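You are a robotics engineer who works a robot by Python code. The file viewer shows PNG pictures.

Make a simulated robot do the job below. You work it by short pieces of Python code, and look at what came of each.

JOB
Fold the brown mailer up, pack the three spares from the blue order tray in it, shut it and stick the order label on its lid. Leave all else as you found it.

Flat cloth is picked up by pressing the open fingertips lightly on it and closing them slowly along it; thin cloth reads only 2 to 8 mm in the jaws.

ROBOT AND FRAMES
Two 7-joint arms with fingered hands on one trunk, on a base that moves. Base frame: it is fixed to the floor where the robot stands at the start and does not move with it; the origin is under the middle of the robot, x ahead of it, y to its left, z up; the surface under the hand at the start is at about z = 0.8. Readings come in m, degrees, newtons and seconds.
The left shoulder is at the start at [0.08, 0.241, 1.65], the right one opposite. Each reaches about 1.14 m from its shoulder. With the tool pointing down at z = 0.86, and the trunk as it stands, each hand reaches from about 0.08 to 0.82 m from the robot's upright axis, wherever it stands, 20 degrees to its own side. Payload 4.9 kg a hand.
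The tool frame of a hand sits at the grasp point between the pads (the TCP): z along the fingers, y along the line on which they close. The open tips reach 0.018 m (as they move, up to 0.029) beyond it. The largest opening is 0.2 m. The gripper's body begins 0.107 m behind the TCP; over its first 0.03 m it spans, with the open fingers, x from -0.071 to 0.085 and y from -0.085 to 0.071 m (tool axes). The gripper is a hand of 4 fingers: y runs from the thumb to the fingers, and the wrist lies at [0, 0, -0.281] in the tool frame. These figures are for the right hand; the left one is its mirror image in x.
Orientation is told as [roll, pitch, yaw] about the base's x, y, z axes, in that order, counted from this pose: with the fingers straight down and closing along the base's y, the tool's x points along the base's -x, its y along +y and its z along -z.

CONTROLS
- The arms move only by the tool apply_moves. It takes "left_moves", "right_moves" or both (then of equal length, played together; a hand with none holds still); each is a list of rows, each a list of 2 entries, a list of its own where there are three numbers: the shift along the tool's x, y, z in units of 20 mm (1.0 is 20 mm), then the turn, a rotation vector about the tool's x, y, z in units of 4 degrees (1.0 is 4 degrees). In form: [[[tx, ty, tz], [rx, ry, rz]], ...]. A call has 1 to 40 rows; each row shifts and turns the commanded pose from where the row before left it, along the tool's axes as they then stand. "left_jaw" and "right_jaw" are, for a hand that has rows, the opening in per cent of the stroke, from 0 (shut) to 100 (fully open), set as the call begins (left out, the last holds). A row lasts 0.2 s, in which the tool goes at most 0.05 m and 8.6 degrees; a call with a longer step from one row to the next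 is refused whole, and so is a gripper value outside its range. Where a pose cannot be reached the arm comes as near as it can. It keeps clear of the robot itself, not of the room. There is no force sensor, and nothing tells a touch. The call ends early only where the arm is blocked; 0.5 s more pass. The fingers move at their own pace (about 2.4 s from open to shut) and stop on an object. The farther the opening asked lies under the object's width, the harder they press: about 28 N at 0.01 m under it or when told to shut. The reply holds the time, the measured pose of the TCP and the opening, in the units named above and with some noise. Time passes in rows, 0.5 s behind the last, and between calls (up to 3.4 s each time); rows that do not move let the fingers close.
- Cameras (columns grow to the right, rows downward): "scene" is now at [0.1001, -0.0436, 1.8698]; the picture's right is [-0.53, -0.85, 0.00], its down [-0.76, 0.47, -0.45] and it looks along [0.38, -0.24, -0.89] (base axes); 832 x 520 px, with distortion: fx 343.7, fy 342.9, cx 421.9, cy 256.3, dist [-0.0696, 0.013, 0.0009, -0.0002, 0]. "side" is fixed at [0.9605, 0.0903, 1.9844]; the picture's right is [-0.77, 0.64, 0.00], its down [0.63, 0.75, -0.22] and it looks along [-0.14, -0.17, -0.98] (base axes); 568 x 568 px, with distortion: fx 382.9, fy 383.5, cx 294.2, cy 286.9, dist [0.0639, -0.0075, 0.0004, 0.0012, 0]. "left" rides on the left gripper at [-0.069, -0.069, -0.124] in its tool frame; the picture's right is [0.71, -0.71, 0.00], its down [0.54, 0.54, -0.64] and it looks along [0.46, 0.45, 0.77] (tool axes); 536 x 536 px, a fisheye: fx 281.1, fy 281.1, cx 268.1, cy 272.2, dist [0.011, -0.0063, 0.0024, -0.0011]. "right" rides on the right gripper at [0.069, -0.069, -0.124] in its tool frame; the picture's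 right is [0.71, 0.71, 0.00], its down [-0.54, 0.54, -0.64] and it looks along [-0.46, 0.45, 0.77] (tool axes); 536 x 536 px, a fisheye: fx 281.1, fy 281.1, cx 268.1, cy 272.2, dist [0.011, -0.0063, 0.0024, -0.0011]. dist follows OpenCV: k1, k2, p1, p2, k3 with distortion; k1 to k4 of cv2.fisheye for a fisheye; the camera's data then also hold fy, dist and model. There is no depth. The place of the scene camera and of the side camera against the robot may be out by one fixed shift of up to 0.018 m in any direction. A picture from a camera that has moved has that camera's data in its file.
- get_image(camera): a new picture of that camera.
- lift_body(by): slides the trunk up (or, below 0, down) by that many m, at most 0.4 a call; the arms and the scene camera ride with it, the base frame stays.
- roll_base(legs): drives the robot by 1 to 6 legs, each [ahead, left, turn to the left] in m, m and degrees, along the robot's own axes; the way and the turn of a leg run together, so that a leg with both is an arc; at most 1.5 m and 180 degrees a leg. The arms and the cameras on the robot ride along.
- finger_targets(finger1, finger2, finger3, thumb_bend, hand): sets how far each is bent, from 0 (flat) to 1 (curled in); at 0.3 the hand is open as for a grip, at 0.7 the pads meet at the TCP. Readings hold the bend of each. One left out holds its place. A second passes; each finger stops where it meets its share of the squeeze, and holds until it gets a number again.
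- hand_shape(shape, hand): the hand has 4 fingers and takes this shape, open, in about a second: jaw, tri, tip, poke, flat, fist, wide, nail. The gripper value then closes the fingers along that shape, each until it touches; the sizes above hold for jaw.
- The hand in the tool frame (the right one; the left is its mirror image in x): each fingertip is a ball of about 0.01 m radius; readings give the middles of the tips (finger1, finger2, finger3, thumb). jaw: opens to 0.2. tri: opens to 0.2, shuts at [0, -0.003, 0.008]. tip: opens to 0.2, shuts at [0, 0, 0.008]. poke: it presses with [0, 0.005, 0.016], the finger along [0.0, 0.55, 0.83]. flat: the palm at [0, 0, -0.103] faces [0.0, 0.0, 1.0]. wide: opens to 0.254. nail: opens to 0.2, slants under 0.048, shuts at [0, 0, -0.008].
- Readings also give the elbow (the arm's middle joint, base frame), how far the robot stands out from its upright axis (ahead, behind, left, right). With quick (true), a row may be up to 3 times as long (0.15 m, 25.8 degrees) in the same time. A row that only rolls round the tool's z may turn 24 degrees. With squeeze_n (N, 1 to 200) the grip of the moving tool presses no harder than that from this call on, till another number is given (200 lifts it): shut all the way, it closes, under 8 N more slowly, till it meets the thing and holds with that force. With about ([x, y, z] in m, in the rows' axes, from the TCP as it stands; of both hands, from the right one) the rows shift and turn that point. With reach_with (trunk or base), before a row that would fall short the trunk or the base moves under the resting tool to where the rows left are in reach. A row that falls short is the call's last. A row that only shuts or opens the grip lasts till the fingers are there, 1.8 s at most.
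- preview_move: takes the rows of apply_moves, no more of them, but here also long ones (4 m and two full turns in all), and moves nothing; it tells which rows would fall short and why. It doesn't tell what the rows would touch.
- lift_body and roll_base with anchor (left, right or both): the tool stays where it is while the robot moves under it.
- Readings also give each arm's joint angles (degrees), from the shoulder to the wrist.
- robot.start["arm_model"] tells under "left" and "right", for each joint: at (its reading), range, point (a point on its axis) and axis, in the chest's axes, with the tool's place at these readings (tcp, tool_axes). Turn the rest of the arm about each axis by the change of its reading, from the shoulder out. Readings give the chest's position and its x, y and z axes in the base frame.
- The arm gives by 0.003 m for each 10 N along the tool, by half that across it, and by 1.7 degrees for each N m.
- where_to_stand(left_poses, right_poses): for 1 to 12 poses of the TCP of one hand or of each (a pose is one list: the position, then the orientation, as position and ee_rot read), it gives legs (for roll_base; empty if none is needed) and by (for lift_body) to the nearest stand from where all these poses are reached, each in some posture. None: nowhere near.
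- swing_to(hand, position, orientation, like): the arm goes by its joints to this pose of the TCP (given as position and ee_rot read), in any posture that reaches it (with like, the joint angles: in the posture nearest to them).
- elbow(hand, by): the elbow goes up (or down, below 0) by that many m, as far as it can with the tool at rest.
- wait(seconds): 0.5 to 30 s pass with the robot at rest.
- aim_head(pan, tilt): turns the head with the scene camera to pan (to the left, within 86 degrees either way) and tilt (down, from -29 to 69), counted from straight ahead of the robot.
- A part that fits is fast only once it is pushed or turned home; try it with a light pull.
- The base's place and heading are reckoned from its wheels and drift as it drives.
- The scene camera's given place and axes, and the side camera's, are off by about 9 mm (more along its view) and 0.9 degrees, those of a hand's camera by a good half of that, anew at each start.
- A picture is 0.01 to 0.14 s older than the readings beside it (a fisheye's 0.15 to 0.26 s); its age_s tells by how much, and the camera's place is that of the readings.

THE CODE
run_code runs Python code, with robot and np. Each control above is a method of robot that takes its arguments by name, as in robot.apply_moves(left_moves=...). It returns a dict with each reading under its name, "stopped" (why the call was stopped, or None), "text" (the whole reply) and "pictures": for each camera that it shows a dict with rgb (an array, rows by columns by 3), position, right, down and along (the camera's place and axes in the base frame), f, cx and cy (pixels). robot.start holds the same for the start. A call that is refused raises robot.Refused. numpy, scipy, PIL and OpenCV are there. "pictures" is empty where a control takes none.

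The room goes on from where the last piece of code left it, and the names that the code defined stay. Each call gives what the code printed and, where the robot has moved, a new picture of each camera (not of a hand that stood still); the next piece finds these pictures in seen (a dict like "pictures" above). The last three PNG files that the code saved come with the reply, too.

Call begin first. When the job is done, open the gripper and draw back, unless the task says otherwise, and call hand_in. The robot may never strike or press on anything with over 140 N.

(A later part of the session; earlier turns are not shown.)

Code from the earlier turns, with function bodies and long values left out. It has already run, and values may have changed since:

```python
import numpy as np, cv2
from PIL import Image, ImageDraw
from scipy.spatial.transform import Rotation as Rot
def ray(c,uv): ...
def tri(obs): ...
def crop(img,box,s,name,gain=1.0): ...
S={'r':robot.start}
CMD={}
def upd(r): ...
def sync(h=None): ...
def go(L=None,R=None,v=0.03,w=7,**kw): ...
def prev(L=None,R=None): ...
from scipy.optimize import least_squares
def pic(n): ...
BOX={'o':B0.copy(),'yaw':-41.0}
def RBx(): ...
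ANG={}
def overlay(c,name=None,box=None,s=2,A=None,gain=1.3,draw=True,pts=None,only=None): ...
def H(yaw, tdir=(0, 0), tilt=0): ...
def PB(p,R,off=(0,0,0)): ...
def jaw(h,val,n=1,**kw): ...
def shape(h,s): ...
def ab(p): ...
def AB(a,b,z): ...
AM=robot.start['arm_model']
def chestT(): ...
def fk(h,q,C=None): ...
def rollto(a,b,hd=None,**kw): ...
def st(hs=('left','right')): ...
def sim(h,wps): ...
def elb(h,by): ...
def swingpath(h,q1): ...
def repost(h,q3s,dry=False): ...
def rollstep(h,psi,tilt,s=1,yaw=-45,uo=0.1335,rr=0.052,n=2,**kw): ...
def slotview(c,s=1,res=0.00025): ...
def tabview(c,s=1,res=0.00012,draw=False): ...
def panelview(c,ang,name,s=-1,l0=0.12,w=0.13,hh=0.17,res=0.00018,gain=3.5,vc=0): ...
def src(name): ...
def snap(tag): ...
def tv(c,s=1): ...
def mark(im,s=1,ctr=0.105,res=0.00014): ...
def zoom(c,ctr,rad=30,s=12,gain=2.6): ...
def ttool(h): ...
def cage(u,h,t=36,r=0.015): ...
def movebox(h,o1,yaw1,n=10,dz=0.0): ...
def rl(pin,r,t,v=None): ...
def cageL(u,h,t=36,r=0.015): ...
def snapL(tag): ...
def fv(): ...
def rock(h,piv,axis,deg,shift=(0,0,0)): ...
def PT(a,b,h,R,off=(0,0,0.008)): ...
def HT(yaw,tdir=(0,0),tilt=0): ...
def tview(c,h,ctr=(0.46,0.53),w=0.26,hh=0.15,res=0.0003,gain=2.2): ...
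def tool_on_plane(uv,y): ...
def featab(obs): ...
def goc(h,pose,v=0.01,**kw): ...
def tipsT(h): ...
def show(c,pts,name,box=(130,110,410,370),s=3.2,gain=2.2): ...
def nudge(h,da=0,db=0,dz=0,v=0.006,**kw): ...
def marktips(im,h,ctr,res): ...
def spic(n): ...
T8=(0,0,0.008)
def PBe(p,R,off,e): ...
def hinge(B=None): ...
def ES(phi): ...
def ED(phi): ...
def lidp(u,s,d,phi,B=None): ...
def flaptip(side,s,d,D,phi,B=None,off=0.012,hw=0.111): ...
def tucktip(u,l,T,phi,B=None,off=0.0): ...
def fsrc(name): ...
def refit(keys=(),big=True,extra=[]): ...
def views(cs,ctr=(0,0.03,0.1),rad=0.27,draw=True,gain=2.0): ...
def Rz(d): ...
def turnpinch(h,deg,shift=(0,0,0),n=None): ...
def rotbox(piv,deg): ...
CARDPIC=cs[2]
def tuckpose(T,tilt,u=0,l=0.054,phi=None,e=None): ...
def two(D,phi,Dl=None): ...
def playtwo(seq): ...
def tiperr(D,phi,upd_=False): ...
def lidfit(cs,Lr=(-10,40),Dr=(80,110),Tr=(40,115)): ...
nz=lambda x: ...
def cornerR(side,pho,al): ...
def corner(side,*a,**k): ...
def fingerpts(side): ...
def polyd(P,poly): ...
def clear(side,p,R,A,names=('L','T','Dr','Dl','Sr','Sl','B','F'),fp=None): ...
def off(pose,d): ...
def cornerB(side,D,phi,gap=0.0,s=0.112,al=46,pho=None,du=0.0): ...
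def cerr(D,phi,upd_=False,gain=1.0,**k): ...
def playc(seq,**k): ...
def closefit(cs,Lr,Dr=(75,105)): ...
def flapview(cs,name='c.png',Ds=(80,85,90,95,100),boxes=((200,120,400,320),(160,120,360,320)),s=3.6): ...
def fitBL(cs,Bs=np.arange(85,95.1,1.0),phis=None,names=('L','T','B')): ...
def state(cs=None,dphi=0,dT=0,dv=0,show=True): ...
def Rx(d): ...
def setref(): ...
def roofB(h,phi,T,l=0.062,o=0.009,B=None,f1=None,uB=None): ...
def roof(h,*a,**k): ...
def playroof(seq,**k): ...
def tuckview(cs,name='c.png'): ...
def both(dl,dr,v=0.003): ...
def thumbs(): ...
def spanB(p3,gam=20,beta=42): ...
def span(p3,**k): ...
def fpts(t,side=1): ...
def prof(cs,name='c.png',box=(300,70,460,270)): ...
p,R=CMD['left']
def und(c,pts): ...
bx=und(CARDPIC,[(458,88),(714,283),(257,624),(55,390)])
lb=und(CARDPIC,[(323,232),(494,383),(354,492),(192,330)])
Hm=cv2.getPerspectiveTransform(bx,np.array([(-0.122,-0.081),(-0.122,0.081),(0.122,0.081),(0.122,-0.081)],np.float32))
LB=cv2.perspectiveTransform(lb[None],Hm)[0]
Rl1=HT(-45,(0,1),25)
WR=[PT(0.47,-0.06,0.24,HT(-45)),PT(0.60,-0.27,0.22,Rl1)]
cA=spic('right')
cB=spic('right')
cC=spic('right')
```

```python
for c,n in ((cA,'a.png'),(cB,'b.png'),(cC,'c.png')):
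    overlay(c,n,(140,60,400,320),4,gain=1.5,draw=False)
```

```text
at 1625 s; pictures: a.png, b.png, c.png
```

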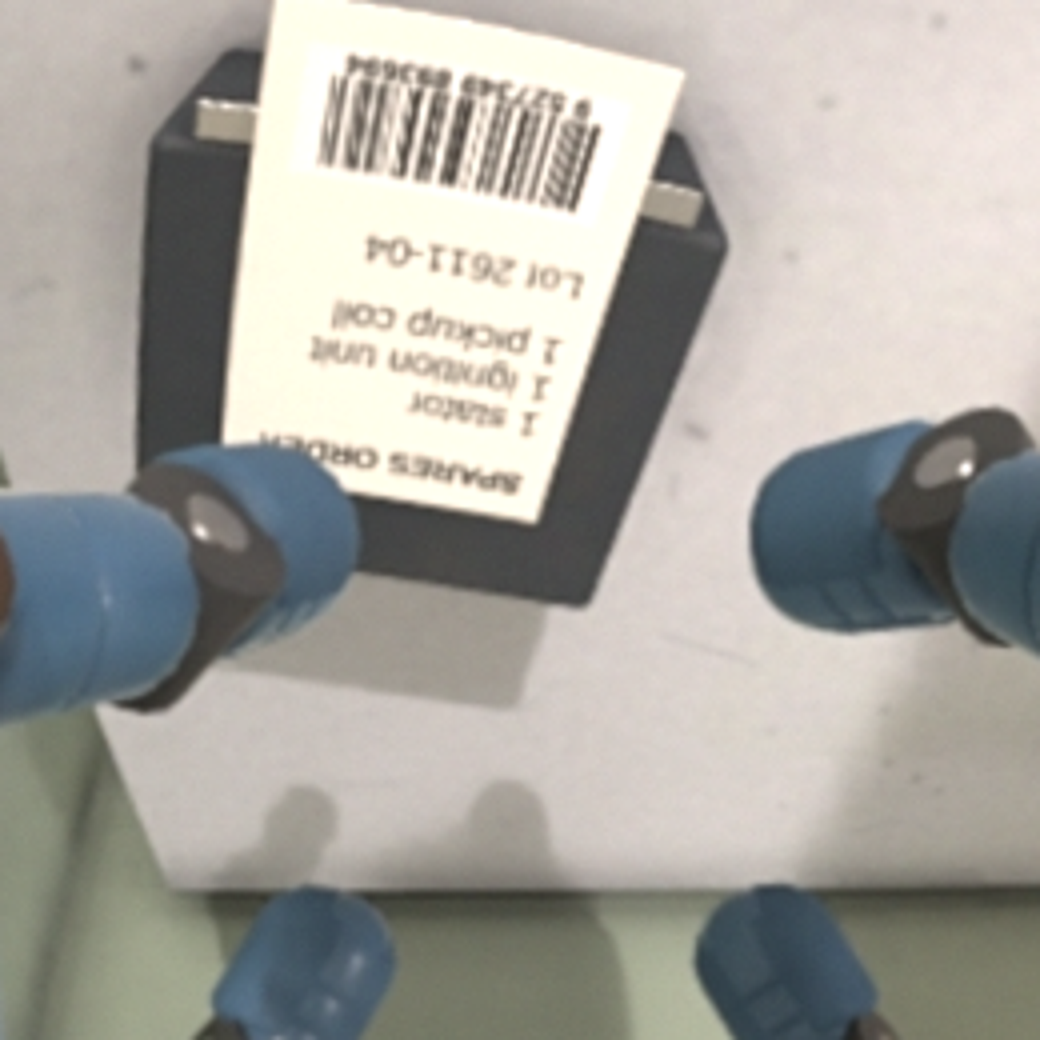

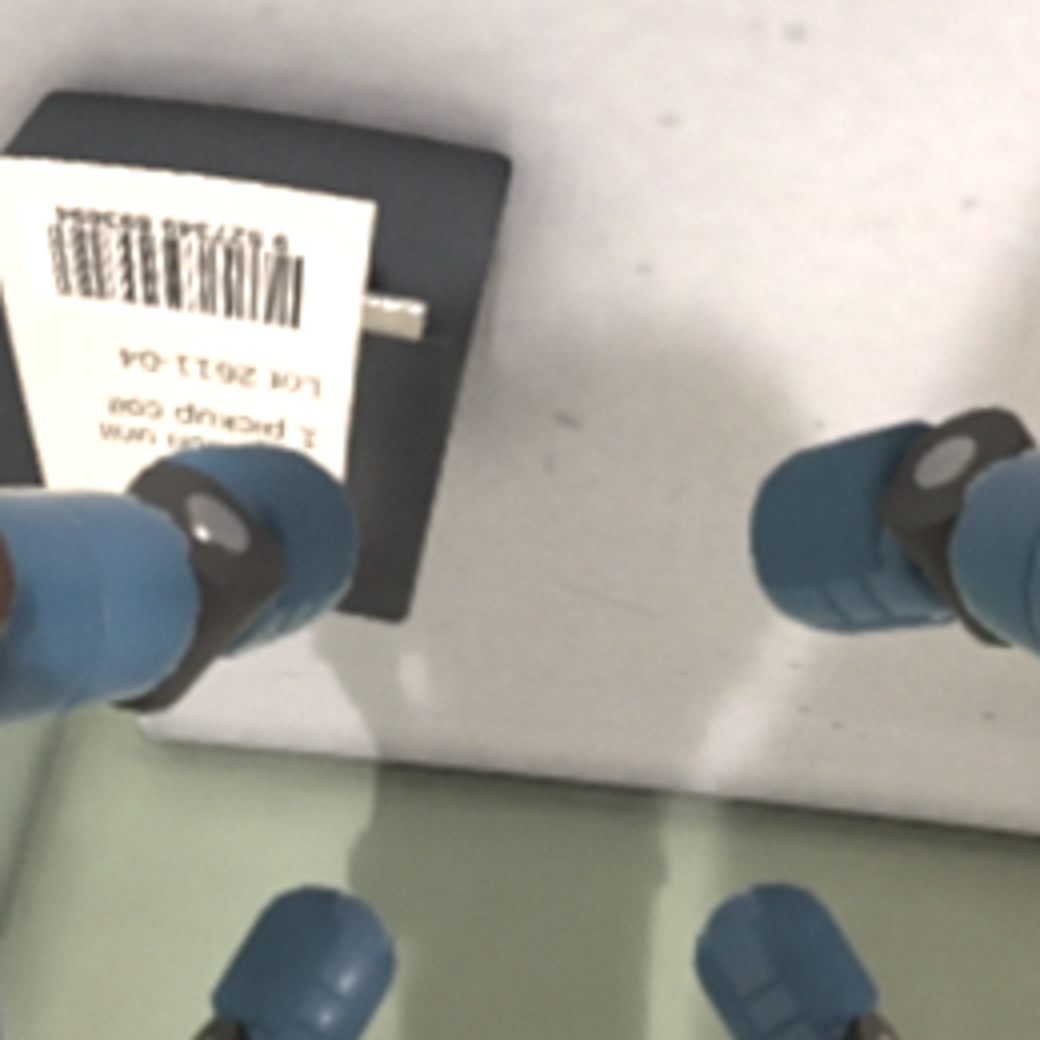

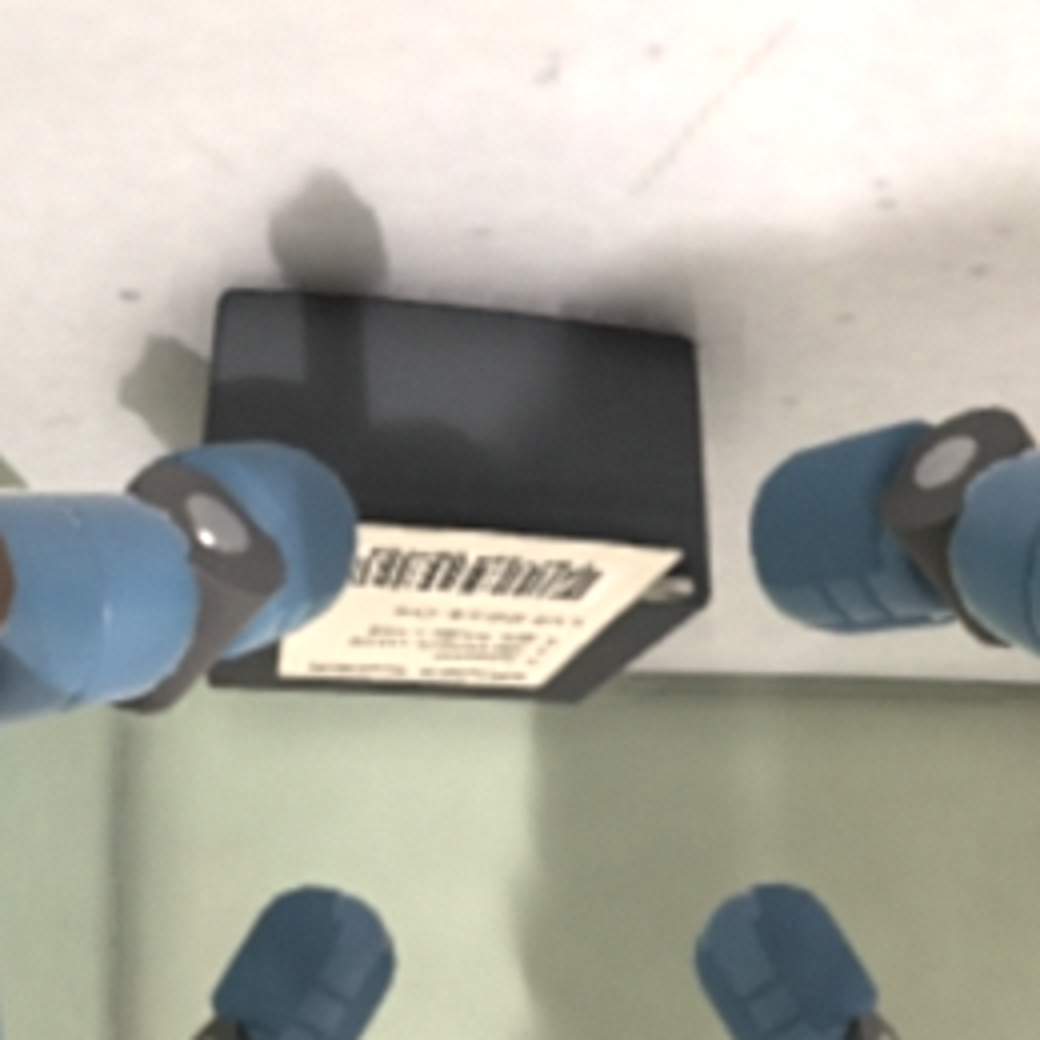

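```python
for n in ['tri','onz','ab','AB','HT','PT','H','PB','go','goc','crop','overlay','spic','fing','jaw','tips','st']:
    try: print(fsrc(n))
    except Exception as e: print(n,e)
def cp(x,y): return (140+x/4,60+y/4)
P_fl=tri([(cA,cp(686,70)),(cB,cp(377,202)),(cC,cp(684,550))])
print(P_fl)
```

```text
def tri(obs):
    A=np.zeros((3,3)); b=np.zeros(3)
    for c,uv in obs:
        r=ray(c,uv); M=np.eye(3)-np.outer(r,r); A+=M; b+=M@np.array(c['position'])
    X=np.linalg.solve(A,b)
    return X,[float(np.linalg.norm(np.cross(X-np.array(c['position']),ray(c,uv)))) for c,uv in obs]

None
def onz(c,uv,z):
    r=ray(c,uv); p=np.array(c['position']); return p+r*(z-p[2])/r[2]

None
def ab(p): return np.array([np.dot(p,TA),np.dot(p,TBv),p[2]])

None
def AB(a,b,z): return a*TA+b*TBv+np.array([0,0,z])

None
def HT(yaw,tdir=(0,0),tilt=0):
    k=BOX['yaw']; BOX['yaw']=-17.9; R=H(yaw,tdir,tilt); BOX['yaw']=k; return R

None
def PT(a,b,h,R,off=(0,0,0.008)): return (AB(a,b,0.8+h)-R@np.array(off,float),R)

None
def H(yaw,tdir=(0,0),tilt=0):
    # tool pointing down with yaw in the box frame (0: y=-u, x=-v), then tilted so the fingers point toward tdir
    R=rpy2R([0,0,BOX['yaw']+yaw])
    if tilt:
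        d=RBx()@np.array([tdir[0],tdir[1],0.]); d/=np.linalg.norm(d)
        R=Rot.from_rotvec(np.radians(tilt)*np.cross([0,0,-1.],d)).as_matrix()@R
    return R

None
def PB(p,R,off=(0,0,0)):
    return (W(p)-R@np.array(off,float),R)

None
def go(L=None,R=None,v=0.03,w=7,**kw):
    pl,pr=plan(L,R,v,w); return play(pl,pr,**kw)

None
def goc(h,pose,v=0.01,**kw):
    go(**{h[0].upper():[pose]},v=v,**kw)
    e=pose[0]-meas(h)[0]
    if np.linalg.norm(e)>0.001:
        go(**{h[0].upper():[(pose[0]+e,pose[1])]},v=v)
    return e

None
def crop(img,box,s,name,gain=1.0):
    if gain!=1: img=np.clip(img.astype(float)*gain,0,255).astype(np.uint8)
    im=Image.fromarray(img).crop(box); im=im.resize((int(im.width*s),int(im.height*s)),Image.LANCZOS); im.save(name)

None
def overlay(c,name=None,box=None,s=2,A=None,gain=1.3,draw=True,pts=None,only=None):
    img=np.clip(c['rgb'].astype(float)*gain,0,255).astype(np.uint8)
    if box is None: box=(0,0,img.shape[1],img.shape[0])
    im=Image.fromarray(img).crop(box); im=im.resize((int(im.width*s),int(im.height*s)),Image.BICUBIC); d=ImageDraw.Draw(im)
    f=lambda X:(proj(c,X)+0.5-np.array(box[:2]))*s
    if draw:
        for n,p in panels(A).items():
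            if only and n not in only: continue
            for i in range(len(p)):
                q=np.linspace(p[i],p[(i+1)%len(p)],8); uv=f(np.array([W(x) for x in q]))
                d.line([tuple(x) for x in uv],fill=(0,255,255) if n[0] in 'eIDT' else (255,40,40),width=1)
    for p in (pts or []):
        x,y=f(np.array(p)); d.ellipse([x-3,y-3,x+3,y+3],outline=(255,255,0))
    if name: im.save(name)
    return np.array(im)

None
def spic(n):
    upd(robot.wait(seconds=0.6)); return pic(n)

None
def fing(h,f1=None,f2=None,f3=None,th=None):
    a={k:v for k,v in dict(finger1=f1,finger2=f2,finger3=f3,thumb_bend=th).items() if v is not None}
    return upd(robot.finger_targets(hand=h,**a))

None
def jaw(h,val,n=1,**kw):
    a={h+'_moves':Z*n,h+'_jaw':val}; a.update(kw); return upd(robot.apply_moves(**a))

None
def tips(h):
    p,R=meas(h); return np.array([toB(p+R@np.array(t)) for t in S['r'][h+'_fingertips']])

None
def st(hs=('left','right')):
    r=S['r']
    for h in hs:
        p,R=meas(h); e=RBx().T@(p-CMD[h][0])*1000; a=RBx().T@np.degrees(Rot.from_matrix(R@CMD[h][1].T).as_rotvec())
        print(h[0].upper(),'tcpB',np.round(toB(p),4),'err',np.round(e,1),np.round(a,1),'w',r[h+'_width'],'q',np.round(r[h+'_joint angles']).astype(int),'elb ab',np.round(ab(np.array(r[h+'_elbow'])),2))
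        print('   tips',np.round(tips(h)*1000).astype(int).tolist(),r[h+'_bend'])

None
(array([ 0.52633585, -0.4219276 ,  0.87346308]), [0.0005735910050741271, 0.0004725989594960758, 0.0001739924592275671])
at 1625 s; pictures: none, as the robot has not moved
```

```python
pts={'lab_fl':[(cA,cp(686,70)),(cB,cp(377,202)),(cC,cp(684,550))],
'lab_bl':[(cA,cp(540,523)),(cC,cp(537,688))],
'bar_l':[(cA,cp(700,205)),(cB,cp(427,318))],
'top_bl':[(cA,cp(590,607)),(cB,cp(410,622)),(cC,cp(578,702))],
'bot_fl':[(cB,cp(512,158)),(cC,cp(695,338))],
'bot_fr':[(cA,cp(235,48)),(cB,cp(55,92)),(cC,cp(225,290))]}
for k,o in pts.items():
    X,r=tri(o); print(k,np.round(ab(X),4),np.round(r,4))
for n,c in (('a',cA),('b',cB),('c',cC)):
    crop(c['rgb'],(140,60,400,320),4,f'{n}.png',1.3)
    print(n,np.round(ab(np.array(c['position'])),3))
```

```text
lab_fl [ 0.6305 -0.2397  0.8735] [0.0006 0.0005 0.0002]
lab_bl [ 0.7407 -0.2658  0.875 ] [0.0004 0.0004]
bar_l [ 0.6601 -0.2343  0.8713] [0.0006 0.0006]
top_bl [ 0.7716 -0.2513  0.8714] [0.0005 0.0012 0.0011]
bot_fl [ 0.6693 -0.2272  0.7996] [0.0004 0.0004]
bot_fr [ 0.6416 -0.3397  0.8006] [0.0008 0.0011 0.0007]
a [ 0.574 -0.274  1.09 ]
b [ 0.514 -0.189  1.036]
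c [ 0.42  -0.275  0.954]
at 1625 s; pictures: a.png, b.png, c.png
```

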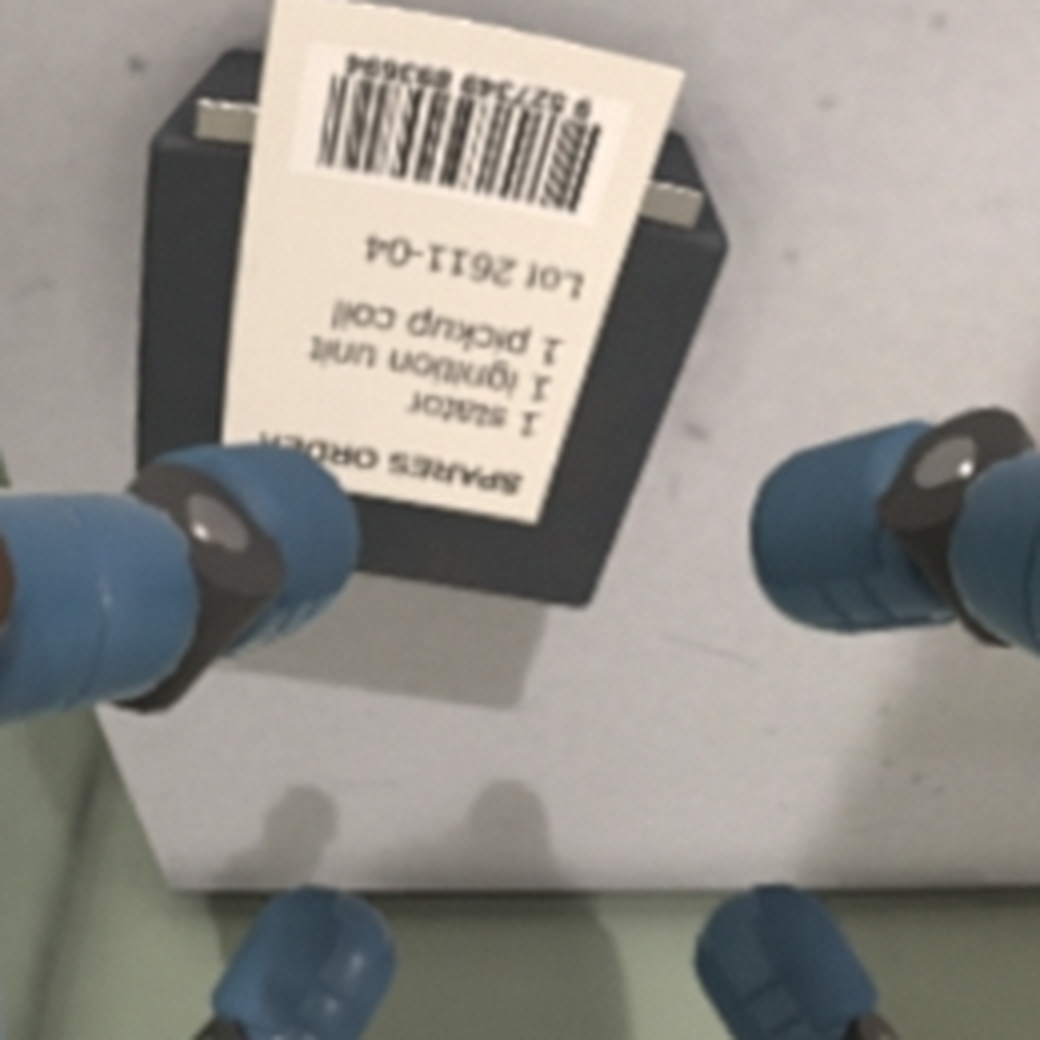

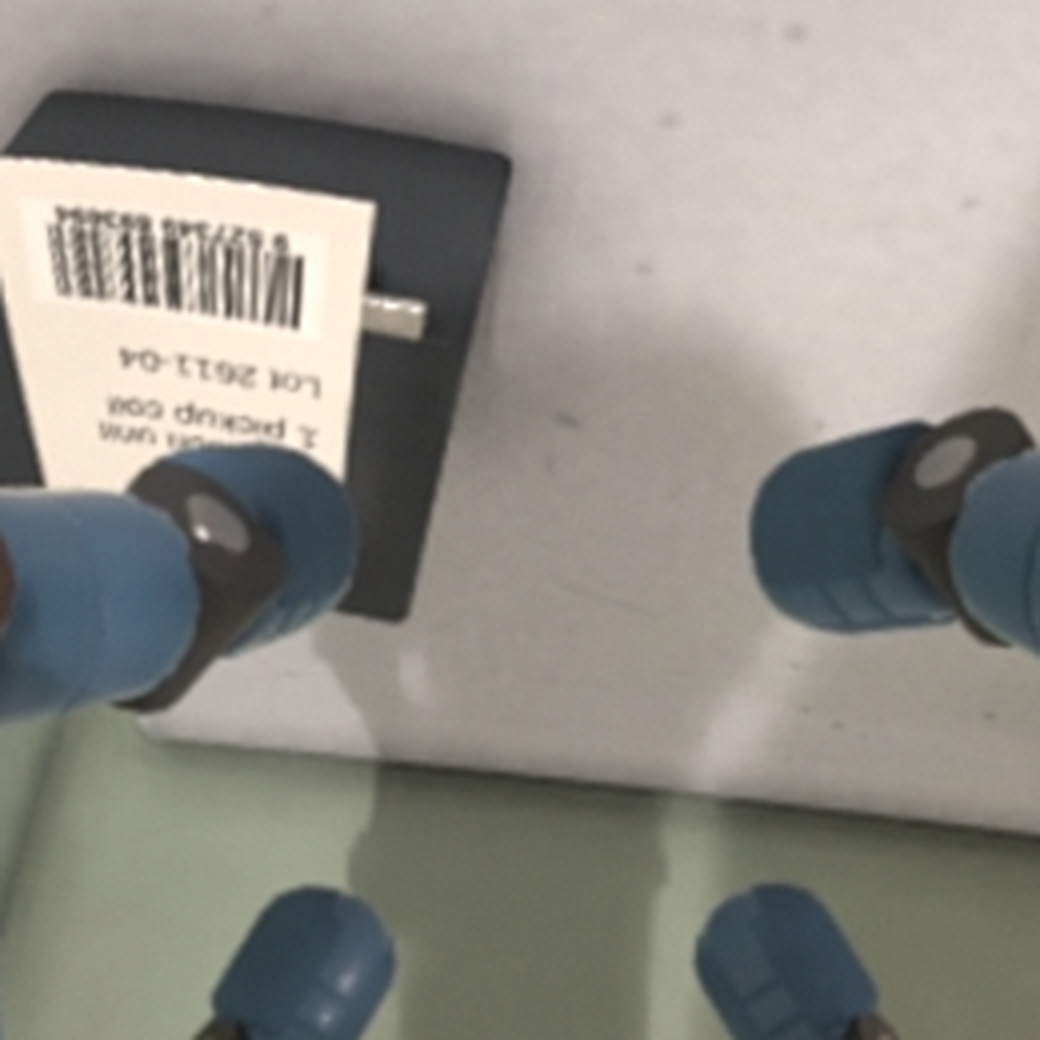

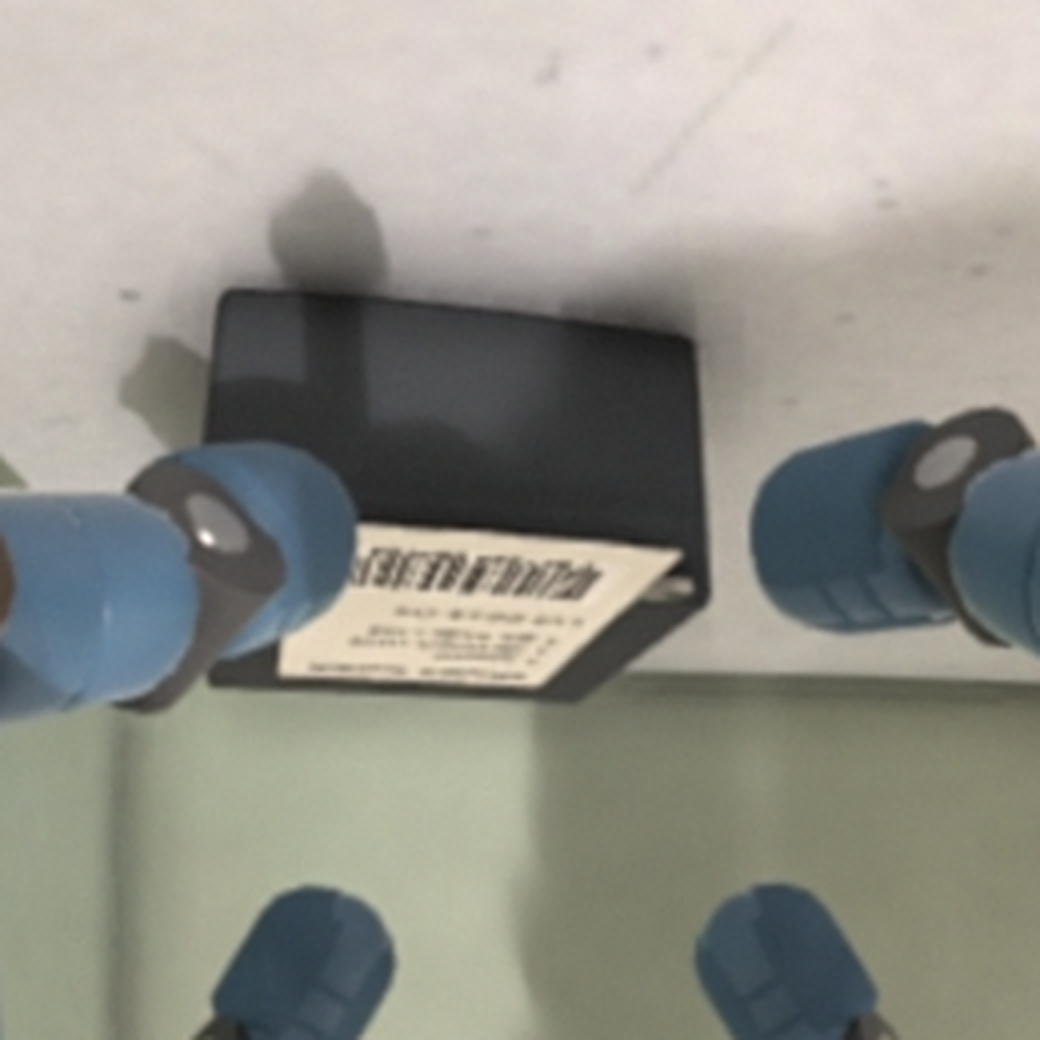

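```python
for n in ['ik','fk','natural','sim','prev','swing','rollto','plan','play','upd','sync','meas','W','toB','views','fitbox','refit','tview','planeview','look','PBe','off']:
    try: fsrc(n)
    except Exception as e: print(n,e)
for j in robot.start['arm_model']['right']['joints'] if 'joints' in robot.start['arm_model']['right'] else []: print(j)
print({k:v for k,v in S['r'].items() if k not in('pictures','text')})
```

```text
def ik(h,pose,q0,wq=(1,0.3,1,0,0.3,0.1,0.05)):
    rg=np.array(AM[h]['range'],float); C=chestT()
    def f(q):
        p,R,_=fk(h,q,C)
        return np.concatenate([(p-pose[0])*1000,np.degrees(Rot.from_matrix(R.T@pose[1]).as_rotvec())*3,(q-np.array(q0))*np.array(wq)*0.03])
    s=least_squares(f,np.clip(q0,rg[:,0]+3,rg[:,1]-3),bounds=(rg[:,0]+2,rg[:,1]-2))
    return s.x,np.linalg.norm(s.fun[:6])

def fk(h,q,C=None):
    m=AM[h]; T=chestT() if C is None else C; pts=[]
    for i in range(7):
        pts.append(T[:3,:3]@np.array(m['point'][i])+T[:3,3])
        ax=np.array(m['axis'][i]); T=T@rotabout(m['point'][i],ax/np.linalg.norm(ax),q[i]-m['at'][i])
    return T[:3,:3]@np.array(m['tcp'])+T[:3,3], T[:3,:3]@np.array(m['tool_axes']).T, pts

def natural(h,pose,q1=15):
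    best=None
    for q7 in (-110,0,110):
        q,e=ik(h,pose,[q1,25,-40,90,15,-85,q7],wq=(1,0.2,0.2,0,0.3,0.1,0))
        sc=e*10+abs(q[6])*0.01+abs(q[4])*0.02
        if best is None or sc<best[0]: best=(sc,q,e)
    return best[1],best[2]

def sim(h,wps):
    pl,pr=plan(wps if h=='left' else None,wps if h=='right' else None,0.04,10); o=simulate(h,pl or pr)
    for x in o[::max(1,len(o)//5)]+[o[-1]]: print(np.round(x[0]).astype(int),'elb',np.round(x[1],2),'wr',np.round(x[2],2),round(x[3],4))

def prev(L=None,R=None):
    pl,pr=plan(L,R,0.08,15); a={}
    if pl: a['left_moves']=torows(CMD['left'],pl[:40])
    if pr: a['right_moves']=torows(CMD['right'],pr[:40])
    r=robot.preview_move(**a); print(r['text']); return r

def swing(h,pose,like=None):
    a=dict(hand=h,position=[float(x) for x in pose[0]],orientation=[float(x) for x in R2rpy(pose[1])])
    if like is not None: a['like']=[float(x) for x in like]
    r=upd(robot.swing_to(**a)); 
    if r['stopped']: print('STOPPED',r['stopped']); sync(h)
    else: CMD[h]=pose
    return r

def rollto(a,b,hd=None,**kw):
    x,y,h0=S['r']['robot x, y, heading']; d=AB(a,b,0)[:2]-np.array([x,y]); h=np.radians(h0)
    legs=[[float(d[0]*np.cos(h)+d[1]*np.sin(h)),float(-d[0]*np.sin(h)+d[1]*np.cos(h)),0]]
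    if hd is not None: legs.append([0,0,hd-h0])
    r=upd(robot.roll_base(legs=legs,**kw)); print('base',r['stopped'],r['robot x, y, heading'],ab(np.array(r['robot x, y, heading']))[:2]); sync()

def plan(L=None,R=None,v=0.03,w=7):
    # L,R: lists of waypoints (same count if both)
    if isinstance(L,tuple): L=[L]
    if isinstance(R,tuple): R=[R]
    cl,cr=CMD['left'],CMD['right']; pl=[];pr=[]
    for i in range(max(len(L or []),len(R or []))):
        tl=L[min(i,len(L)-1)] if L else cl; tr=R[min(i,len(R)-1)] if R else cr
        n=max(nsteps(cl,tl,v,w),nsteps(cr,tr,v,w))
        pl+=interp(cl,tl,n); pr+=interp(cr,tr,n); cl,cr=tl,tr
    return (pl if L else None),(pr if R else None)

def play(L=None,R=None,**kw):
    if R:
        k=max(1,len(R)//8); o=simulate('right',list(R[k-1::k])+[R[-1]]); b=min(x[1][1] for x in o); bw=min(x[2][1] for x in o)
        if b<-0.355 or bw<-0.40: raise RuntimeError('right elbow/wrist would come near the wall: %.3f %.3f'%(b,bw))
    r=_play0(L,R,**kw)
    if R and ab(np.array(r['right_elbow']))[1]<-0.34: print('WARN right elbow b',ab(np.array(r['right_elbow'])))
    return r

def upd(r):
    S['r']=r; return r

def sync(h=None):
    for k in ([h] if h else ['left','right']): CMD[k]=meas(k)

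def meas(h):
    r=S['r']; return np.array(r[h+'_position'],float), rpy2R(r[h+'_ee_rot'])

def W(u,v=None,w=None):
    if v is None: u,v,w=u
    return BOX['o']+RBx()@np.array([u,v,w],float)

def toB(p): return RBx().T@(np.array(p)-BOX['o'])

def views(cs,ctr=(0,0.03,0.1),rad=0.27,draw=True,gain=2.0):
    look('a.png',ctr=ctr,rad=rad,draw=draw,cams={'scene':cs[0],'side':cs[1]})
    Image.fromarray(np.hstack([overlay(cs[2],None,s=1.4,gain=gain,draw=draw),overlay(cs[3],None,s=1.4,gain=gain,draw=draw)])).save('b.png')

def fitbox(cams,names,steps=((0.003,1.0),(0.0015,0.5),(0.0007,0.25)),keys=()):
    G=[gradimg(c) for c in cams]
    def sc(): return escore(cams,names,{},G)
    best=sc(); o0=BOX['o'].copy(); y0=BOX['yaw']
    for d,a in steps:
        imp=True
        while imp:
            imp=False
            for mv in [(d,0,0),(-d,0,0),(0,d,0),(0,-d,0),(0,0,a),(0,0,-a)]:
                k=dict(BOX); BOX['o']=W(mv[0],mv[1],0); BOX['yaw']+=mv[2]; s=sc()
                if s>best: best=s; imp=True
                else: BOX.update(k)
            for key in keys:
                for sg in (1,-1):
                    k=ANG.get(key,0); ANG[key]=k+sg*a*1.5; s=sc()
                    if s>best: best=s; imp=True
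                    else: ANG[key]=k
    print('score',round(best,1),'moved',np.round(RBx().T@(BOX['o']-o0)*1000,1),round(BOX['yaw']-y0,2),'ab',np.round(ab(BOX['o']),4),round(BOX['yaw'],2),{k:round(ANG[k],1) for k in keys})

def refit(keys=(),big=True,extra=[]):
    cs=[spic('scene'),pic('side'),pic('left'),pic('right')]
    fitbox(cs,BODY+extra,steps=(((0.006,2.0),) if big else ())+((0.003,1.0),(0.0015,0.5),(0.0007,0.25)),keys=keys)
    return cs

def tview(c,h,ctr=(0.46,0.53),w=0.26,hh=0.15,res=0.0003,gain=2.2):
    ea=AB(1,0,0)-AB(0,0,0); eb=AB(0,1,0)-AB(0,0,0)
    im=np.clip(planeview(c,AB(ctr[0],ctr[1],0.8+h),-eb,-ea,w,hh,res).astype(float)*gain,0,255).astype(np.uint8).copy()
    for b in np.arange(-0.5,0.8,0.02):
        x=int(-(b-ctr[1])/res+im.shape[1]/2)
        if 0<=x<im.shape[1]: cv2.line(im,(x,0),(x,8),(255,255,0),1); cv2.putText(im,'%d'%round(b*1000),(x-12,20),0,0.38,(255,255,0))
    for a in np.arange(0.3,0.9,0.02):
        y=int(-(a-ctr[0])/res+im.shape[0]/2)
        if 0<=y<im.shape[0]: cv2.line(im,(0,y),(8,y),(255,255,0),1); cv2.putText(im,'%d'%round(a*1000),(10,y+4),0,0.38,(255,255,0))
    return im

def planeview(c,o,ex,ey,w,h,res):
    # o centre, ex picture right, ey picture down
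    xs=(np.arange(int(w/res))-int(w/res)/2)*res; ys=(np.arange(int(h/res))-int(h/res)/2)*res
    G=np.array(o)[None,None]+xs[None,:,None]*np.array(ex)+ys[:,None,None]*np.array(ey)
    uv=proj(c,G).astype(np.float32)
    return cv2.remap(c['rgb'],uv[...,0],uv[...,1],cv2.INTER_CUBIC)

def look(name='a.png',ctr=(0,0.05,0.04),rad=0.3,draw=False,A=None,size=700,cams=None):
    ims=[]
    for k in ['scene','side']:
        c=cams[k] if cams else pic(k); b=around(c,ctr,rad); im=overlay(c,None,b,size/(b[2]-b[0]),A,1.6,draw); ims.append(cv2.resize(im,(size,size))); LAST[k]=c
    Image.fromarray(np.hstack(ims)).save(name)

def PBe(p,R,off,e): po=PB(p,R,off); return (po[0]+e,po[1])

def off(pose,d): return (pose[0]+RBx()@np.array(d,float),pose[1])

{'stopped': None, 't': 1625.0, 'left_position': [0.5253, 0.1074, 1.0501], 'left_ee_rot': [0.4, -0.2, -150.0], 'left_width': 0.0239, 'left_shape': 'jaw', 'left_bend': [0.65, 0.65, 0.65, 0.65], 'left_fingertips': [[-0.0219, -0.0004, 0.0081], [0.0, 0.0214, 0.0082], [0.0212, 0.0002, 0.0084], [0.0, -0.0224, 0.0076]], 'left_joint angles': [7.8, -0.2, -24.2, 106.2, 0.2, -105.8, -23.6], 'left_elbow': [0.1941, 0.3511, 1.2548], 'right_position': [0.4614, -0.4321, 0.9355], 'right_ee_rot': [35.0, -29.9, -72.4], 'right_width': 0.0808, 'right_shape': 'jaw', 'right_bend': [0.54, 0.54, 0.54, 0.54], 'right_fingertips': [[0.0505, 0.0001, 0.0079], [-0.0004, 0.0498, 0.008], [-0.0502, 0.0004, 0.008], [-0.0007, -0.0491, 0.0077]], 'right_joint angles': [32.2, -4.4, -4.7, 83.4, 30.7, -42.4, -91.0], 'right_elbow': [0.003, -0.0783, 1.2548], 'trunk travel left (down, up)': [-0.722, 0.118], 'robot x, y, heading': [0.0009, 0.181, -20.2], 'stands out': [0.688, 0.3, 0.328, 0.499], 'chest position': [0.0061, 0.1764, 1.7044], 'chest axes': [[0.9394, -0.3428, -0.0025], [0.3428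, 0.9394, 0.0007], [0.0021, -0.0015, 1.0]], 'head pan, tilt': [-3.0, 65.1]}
at 1625 s; pictures: none, as the robot has not moved
```

```python
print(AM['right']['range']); fsrc('chestT')
def HH(az,pitch,roll=0):
    # near-horizontal hand; az base azimuth, pitch down, camera on top at roll 0
    a=np.radians(az); p=np.radians(pitch)
    z=np.array([np.cos(a)*np.cos(p),np.sin(a)*np.cos(p),-np.sin(p)]); c=np.array([np.cos(a)*np.sin(p),np.sin(a)*np.sin(p),np.cos(p)])
    e=np.cross(z,c); R=np.column_stack([(c+e)/2**.5,(e-c)/2**.5,z])
    return R@Rot.from_rotvec([0,0,np.radians(roll)]).as_matrix()
LAZ=-17.9-13.5
LD=np.array([np.cos(np.radians(LAZ)),np.sin(np.radians(LAZ)),0]); LS=np.array([-LD[1],LD[0],0])
LO=AB(0.6305,-0.2397,0.8735)-0.038*LS
def PLb(x,y,z,R): return (LO+LD*x+LS*y+np.array([0,0,z])-R@np.array(T8),R)
def ikC(h,pose,q0,C,wq=(1,0.3,1,0,0.3,0.1,0.05)):
    rg=np.array(AM[h]['range'],float)
    def f(q):
        p,R,_=fk(h,q,C)
        return np.concatenate([(p-pose[0])*1000,np.degrees(Rot.from_matrix(R.T@pose[1]).as_rotvec())*3,(q-np.array(q0))*np.array(wq)*0.03])
    s=least_squares(f,np.clip(q0,rg[:,0]+3,rg[:,1]-3),bounds=(rg[:,0]+2,rg[:,1]-2))
    return s.x,np.linalg.norm(s.fun[:6])
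def Cat(a,b,z):
    Cc=chestT().copy(); Cc[:3,3]=AB(a,b,z); return Cc
print(ab(chestT()[:3,3]))
for (a,b,z) in [(-0.05,0.17,1.70),(-0.15,0.17,1.55),(-0.15,0.17,1.45),(-0.25,0.17,1.45),(-0.25,0.2,1.55),(-0.3,0.2,1.45)]:
    Cc=Cat(a,b,z); print('stand',a,b,z)
    for nm,po in (('pick',PLb(0.012,0,0,HH(LAZ,10))),('place',PB((0.02,-0.045,0.115),HH(BOX['yaw'],20),T8))):
        q,e=ikC('right',po,[20,0,-5,90,0,-20,90],Cc,wq=(0.3,0.1,0.3,0,0.1,0.1,0.0)); pts=fk('right',q,Cc)[2]
        print('  ',nm,np.round(q).astype(int),round(e,1),'elb',np.round(ab(pts[3]),2),'wr',np.round(ab(pts[5]),2))
```

```text
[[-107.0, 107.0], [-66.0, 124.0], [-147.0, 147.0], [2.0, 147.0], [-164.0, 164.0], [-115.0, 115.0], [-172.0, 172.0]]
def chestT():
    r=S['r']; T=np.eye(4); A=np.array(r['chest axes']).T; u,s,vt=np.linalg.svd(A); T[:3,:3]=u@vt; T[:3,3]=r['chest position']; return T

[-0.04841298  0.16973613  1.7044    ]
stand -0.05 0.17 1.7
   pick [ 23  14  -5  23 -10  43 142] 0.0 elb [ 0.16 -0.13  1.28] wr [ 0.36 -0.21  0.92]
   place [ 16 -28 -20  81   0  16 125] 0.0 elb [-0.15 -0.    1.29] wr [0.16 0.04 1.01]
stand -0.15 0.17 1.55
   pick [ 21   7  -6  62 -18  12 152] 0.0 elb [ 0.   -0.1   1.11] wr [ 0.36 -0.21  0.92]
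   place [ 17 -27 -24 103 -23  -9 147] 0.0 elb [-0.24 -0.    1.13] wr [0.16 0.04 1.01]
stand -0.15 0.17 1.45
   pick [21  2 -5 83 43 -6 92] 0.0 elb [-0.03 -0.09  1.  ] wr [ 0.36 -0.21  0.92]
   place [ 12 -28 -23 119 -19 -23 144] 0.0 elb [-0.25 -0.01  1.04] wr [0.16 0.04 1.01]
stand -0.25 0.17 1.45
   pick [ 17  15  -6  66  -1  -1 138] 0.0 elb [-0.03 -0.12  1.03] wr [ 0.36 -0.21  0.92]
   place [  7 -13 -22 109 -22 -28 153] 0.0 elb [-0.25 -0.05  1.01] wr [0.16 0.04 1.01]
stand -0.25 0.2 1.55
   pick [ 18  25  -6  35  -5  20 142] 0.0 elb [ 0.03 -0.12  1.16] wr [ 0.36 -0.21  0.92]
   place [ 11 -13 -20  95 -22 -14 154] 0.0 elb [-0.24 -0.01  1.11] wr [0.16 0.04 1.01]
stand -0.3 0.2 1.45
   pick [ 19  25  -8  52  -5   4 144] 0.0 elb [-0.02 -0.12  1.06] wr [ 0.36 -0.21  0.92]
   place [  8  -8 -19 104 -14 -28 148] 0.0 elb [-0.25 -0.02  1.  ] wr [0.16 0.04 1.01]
at 1625 s; pictures: none, as the robot has not moved
```

```python
go(R=[PT(0.54,-0.24,0.22,HT(-45,(0,1),45))])
c=spic('side'); crop(c['rgb'],(0,0,568,568),2,'a.png',1.3)
ring=[AB(-0.18+0.3*np.cos(t),0.17+0.3*np.sin(t),0) for t in np.linspace(0,2*np.pi,30)]
overlay(c,'a.png',s=2,draw=False,pts=ring)
st()
```

```text
L tcpB [-0.1889  0.0007  0.2485] err [ 1.1  0.7 -1.5] [ 0.1 -0.4  0. ] w 0.0239 q [   8    0  -24  106    0 -106  -24] elb ab [0.08 0.39 1.26]
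   tips [[-174, -15, 240], [-174, 16, 240], [-204, 16, 240], [-205, -15, 241]] [0.65, 0.65, 0.65, 0.65]
R tcpB [0.3169 0.0432 0.2257] err [-2.3 -0.8  0. ] [-0.3 -0.1  0.1] w 0.0808 q [ 32 -13  -5 104  24 -53 -83] elb ab [-0.03 -0.04  1.26]
   tips [[280, 25, 195], [284, 76, 245], [354, 73, 245], [351, 23, 196]] [0.54, 0.54, 0.54, 0.54]
at 1627 s; pictures: scene, right, side, a.png
```

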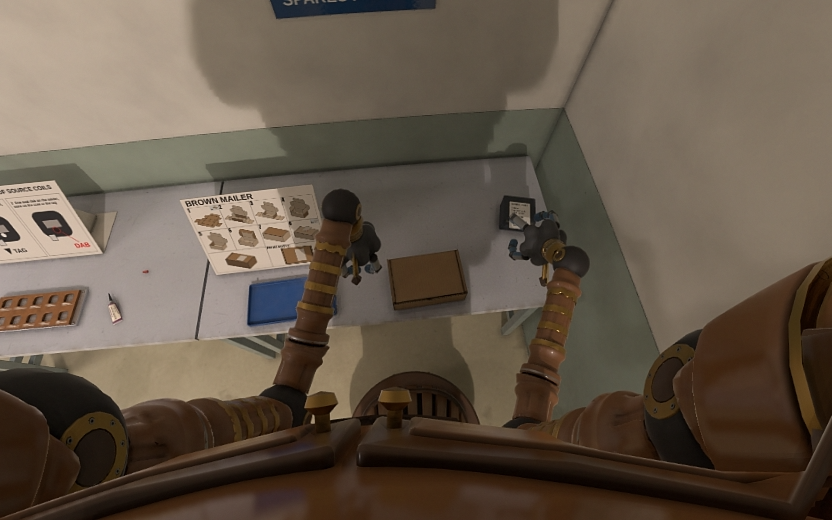

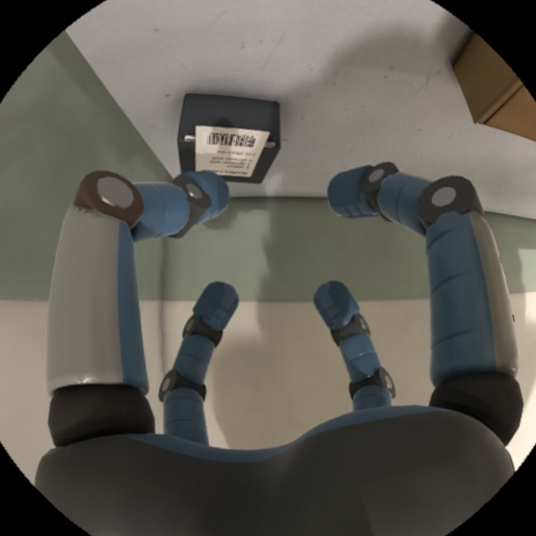

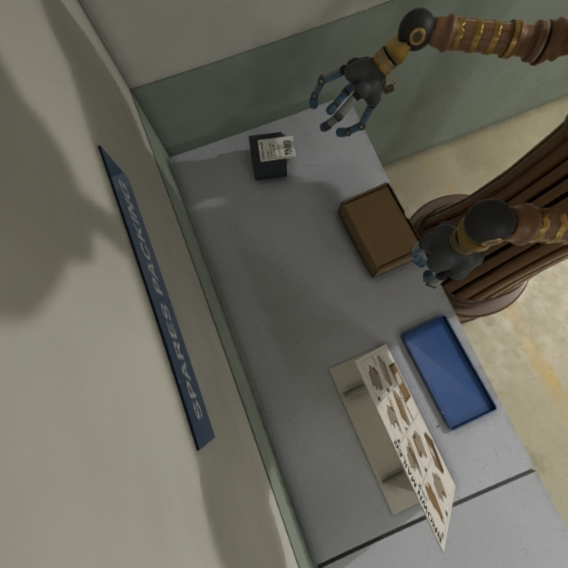

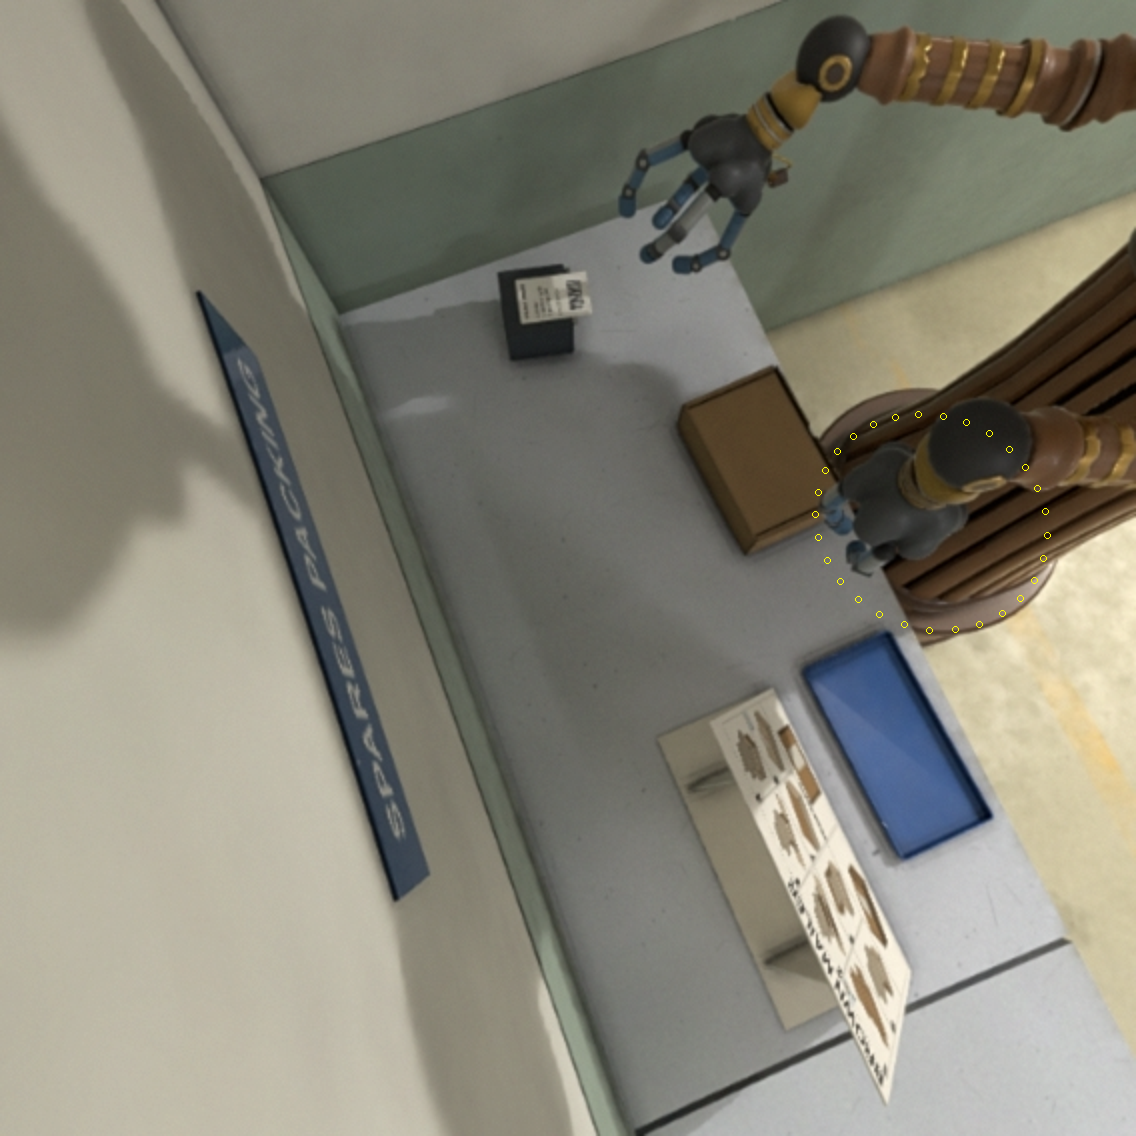

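```python
rollto(-0.19,0.172,anchor='both')
r=upd(robot.lift_body(by=-0.12,anchor='both')); print(r['stopped'],r['chest position']); sync(); st()
p0=CMD['right']
Ra=HH(LAZ,35,-180); 
wps=[(PLb(-0.08,0,0.12,HH(LAZ,35,k))) for k in (-170,-120,-60,0)]
sim('right',wps)
```

```text
base None [-0.1277, 0.2173, -20.0] [-0.1883072   0.16753202]
None [-0.1201, 0.2166, 1.5856]
L tcpB [-0.1886  0.0027  0.2494] err [0. 0. 0.] [0. 0. 0.] w 0.0239 q [  17   24  -38   98   16 -115  -14] elb ab [0.11 0.43 1.19]
   tips [[-173, -13, 241], [-173, 18, 241], [-203, 18, 241], [-204, -13, 242]] [0.65, 0.65, 0.65, 0.65]
R tcpB [0.3183 0.0439 0.2253] err [0. 0. 0.] [0. 0. 0.] w 0.0808 q [ 28   4 -10 104  16 -65 -66] elb ab [-0.05 -0.1   1.14]
   tips [[282, 26, 194], [285, 76, 245], [355, 73, 245], [353, 23, 196]] [0.54, 0.54, 0.54, 0.54]
[ 27   2 -10 103  13 -58 -59] elb [-0.06 -0.09  1.14] wr [ 0.32 -0.23  1.21] 0.0
[ 26  -1 -11 101   4 -44 -20] elb [-0.08 -0.08  1.14] wr [ 0.31 -0.2   1.16] 0.0
[ 27  -1 -12 101   4 -44  20] elb [-0.08 -0.08  1.14] wr [ 0.31 -0.2   1.16] 0.0
[ 28  -1 -13 101   4 -44  60] elb [-0.08 -0.08  1.14] wr [ 0.31 -0.2   1.16] 0.0
[ 29  -1 -14 101   4 -44 100] elb [-0.08 -0.08  1.14] wr [ 0.31 -0.2   1.16] 0.0
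[ 29  -1 -14 101   4 -44 130] elb [-0.08 -0.08  1.14] wr [ 0.31 -0.2   1.16] 0.0
at 1635 s; pictures: scene, side
```

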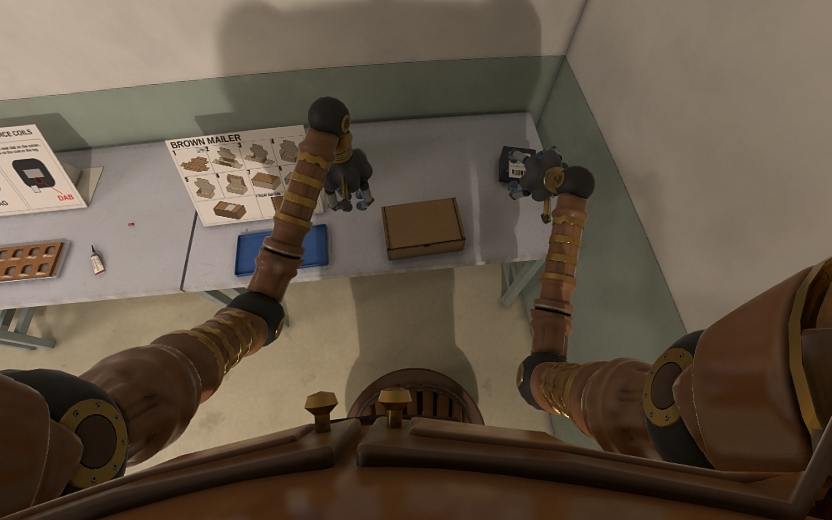

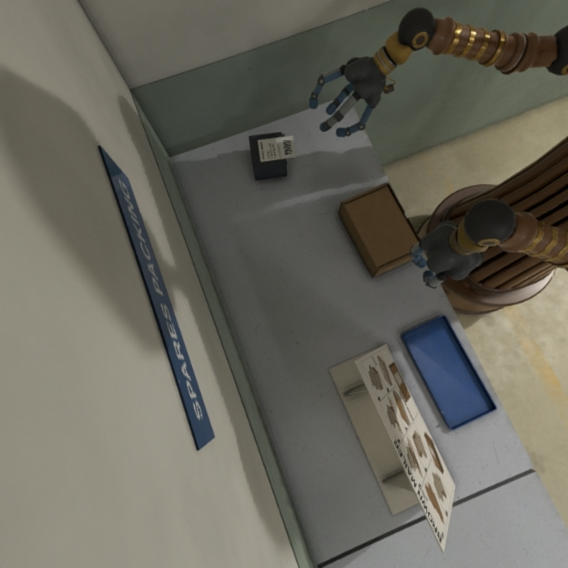

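```python
go(R=wps,w=8); 
jaw('right',20,2)
e=goc('right',PLb(-0.05,0,0.05,HH(LAZ,20)),v=0.02)
c1=spic('right')
e=goc('right',PLb(-0.035,0,0.0,HH(LAZ,12)),v=0.012)
c2=spic('right'); st(('right',)); print(e)
labpts=[LO+LD*x+LS*y for x in (0,0.1132) for y in (-0.038,0.038)]
overlay(c1,'a.png',box=(120,100,420,400),s=3.5,draw=False,pts=labpts)
overlay(c2,'b.png',box=(120,100,420,400),s=3.5,draw=False,pts=labpts)
```

```text
R tcpB [0.3481 0.0882 0.0737] err [ 0.  -0.1 -1.5] [-0.2  0.4 -0.1] w 0.0396 q [ 67  11 -67  60  39  14 109] elb ab [-0.04 -0.15  1.15]
   tips [[371, 94, 92], [369, 85, 51], [329, 97, 52], [331, 105, 92]] [0.62, 0.62, 0.62, 0.62]
[-4.49428709e-05 -1.08124744e-04  6.32935265e-05]
at 1648 s; pictures: scene, right, side, a.png, b.png
```

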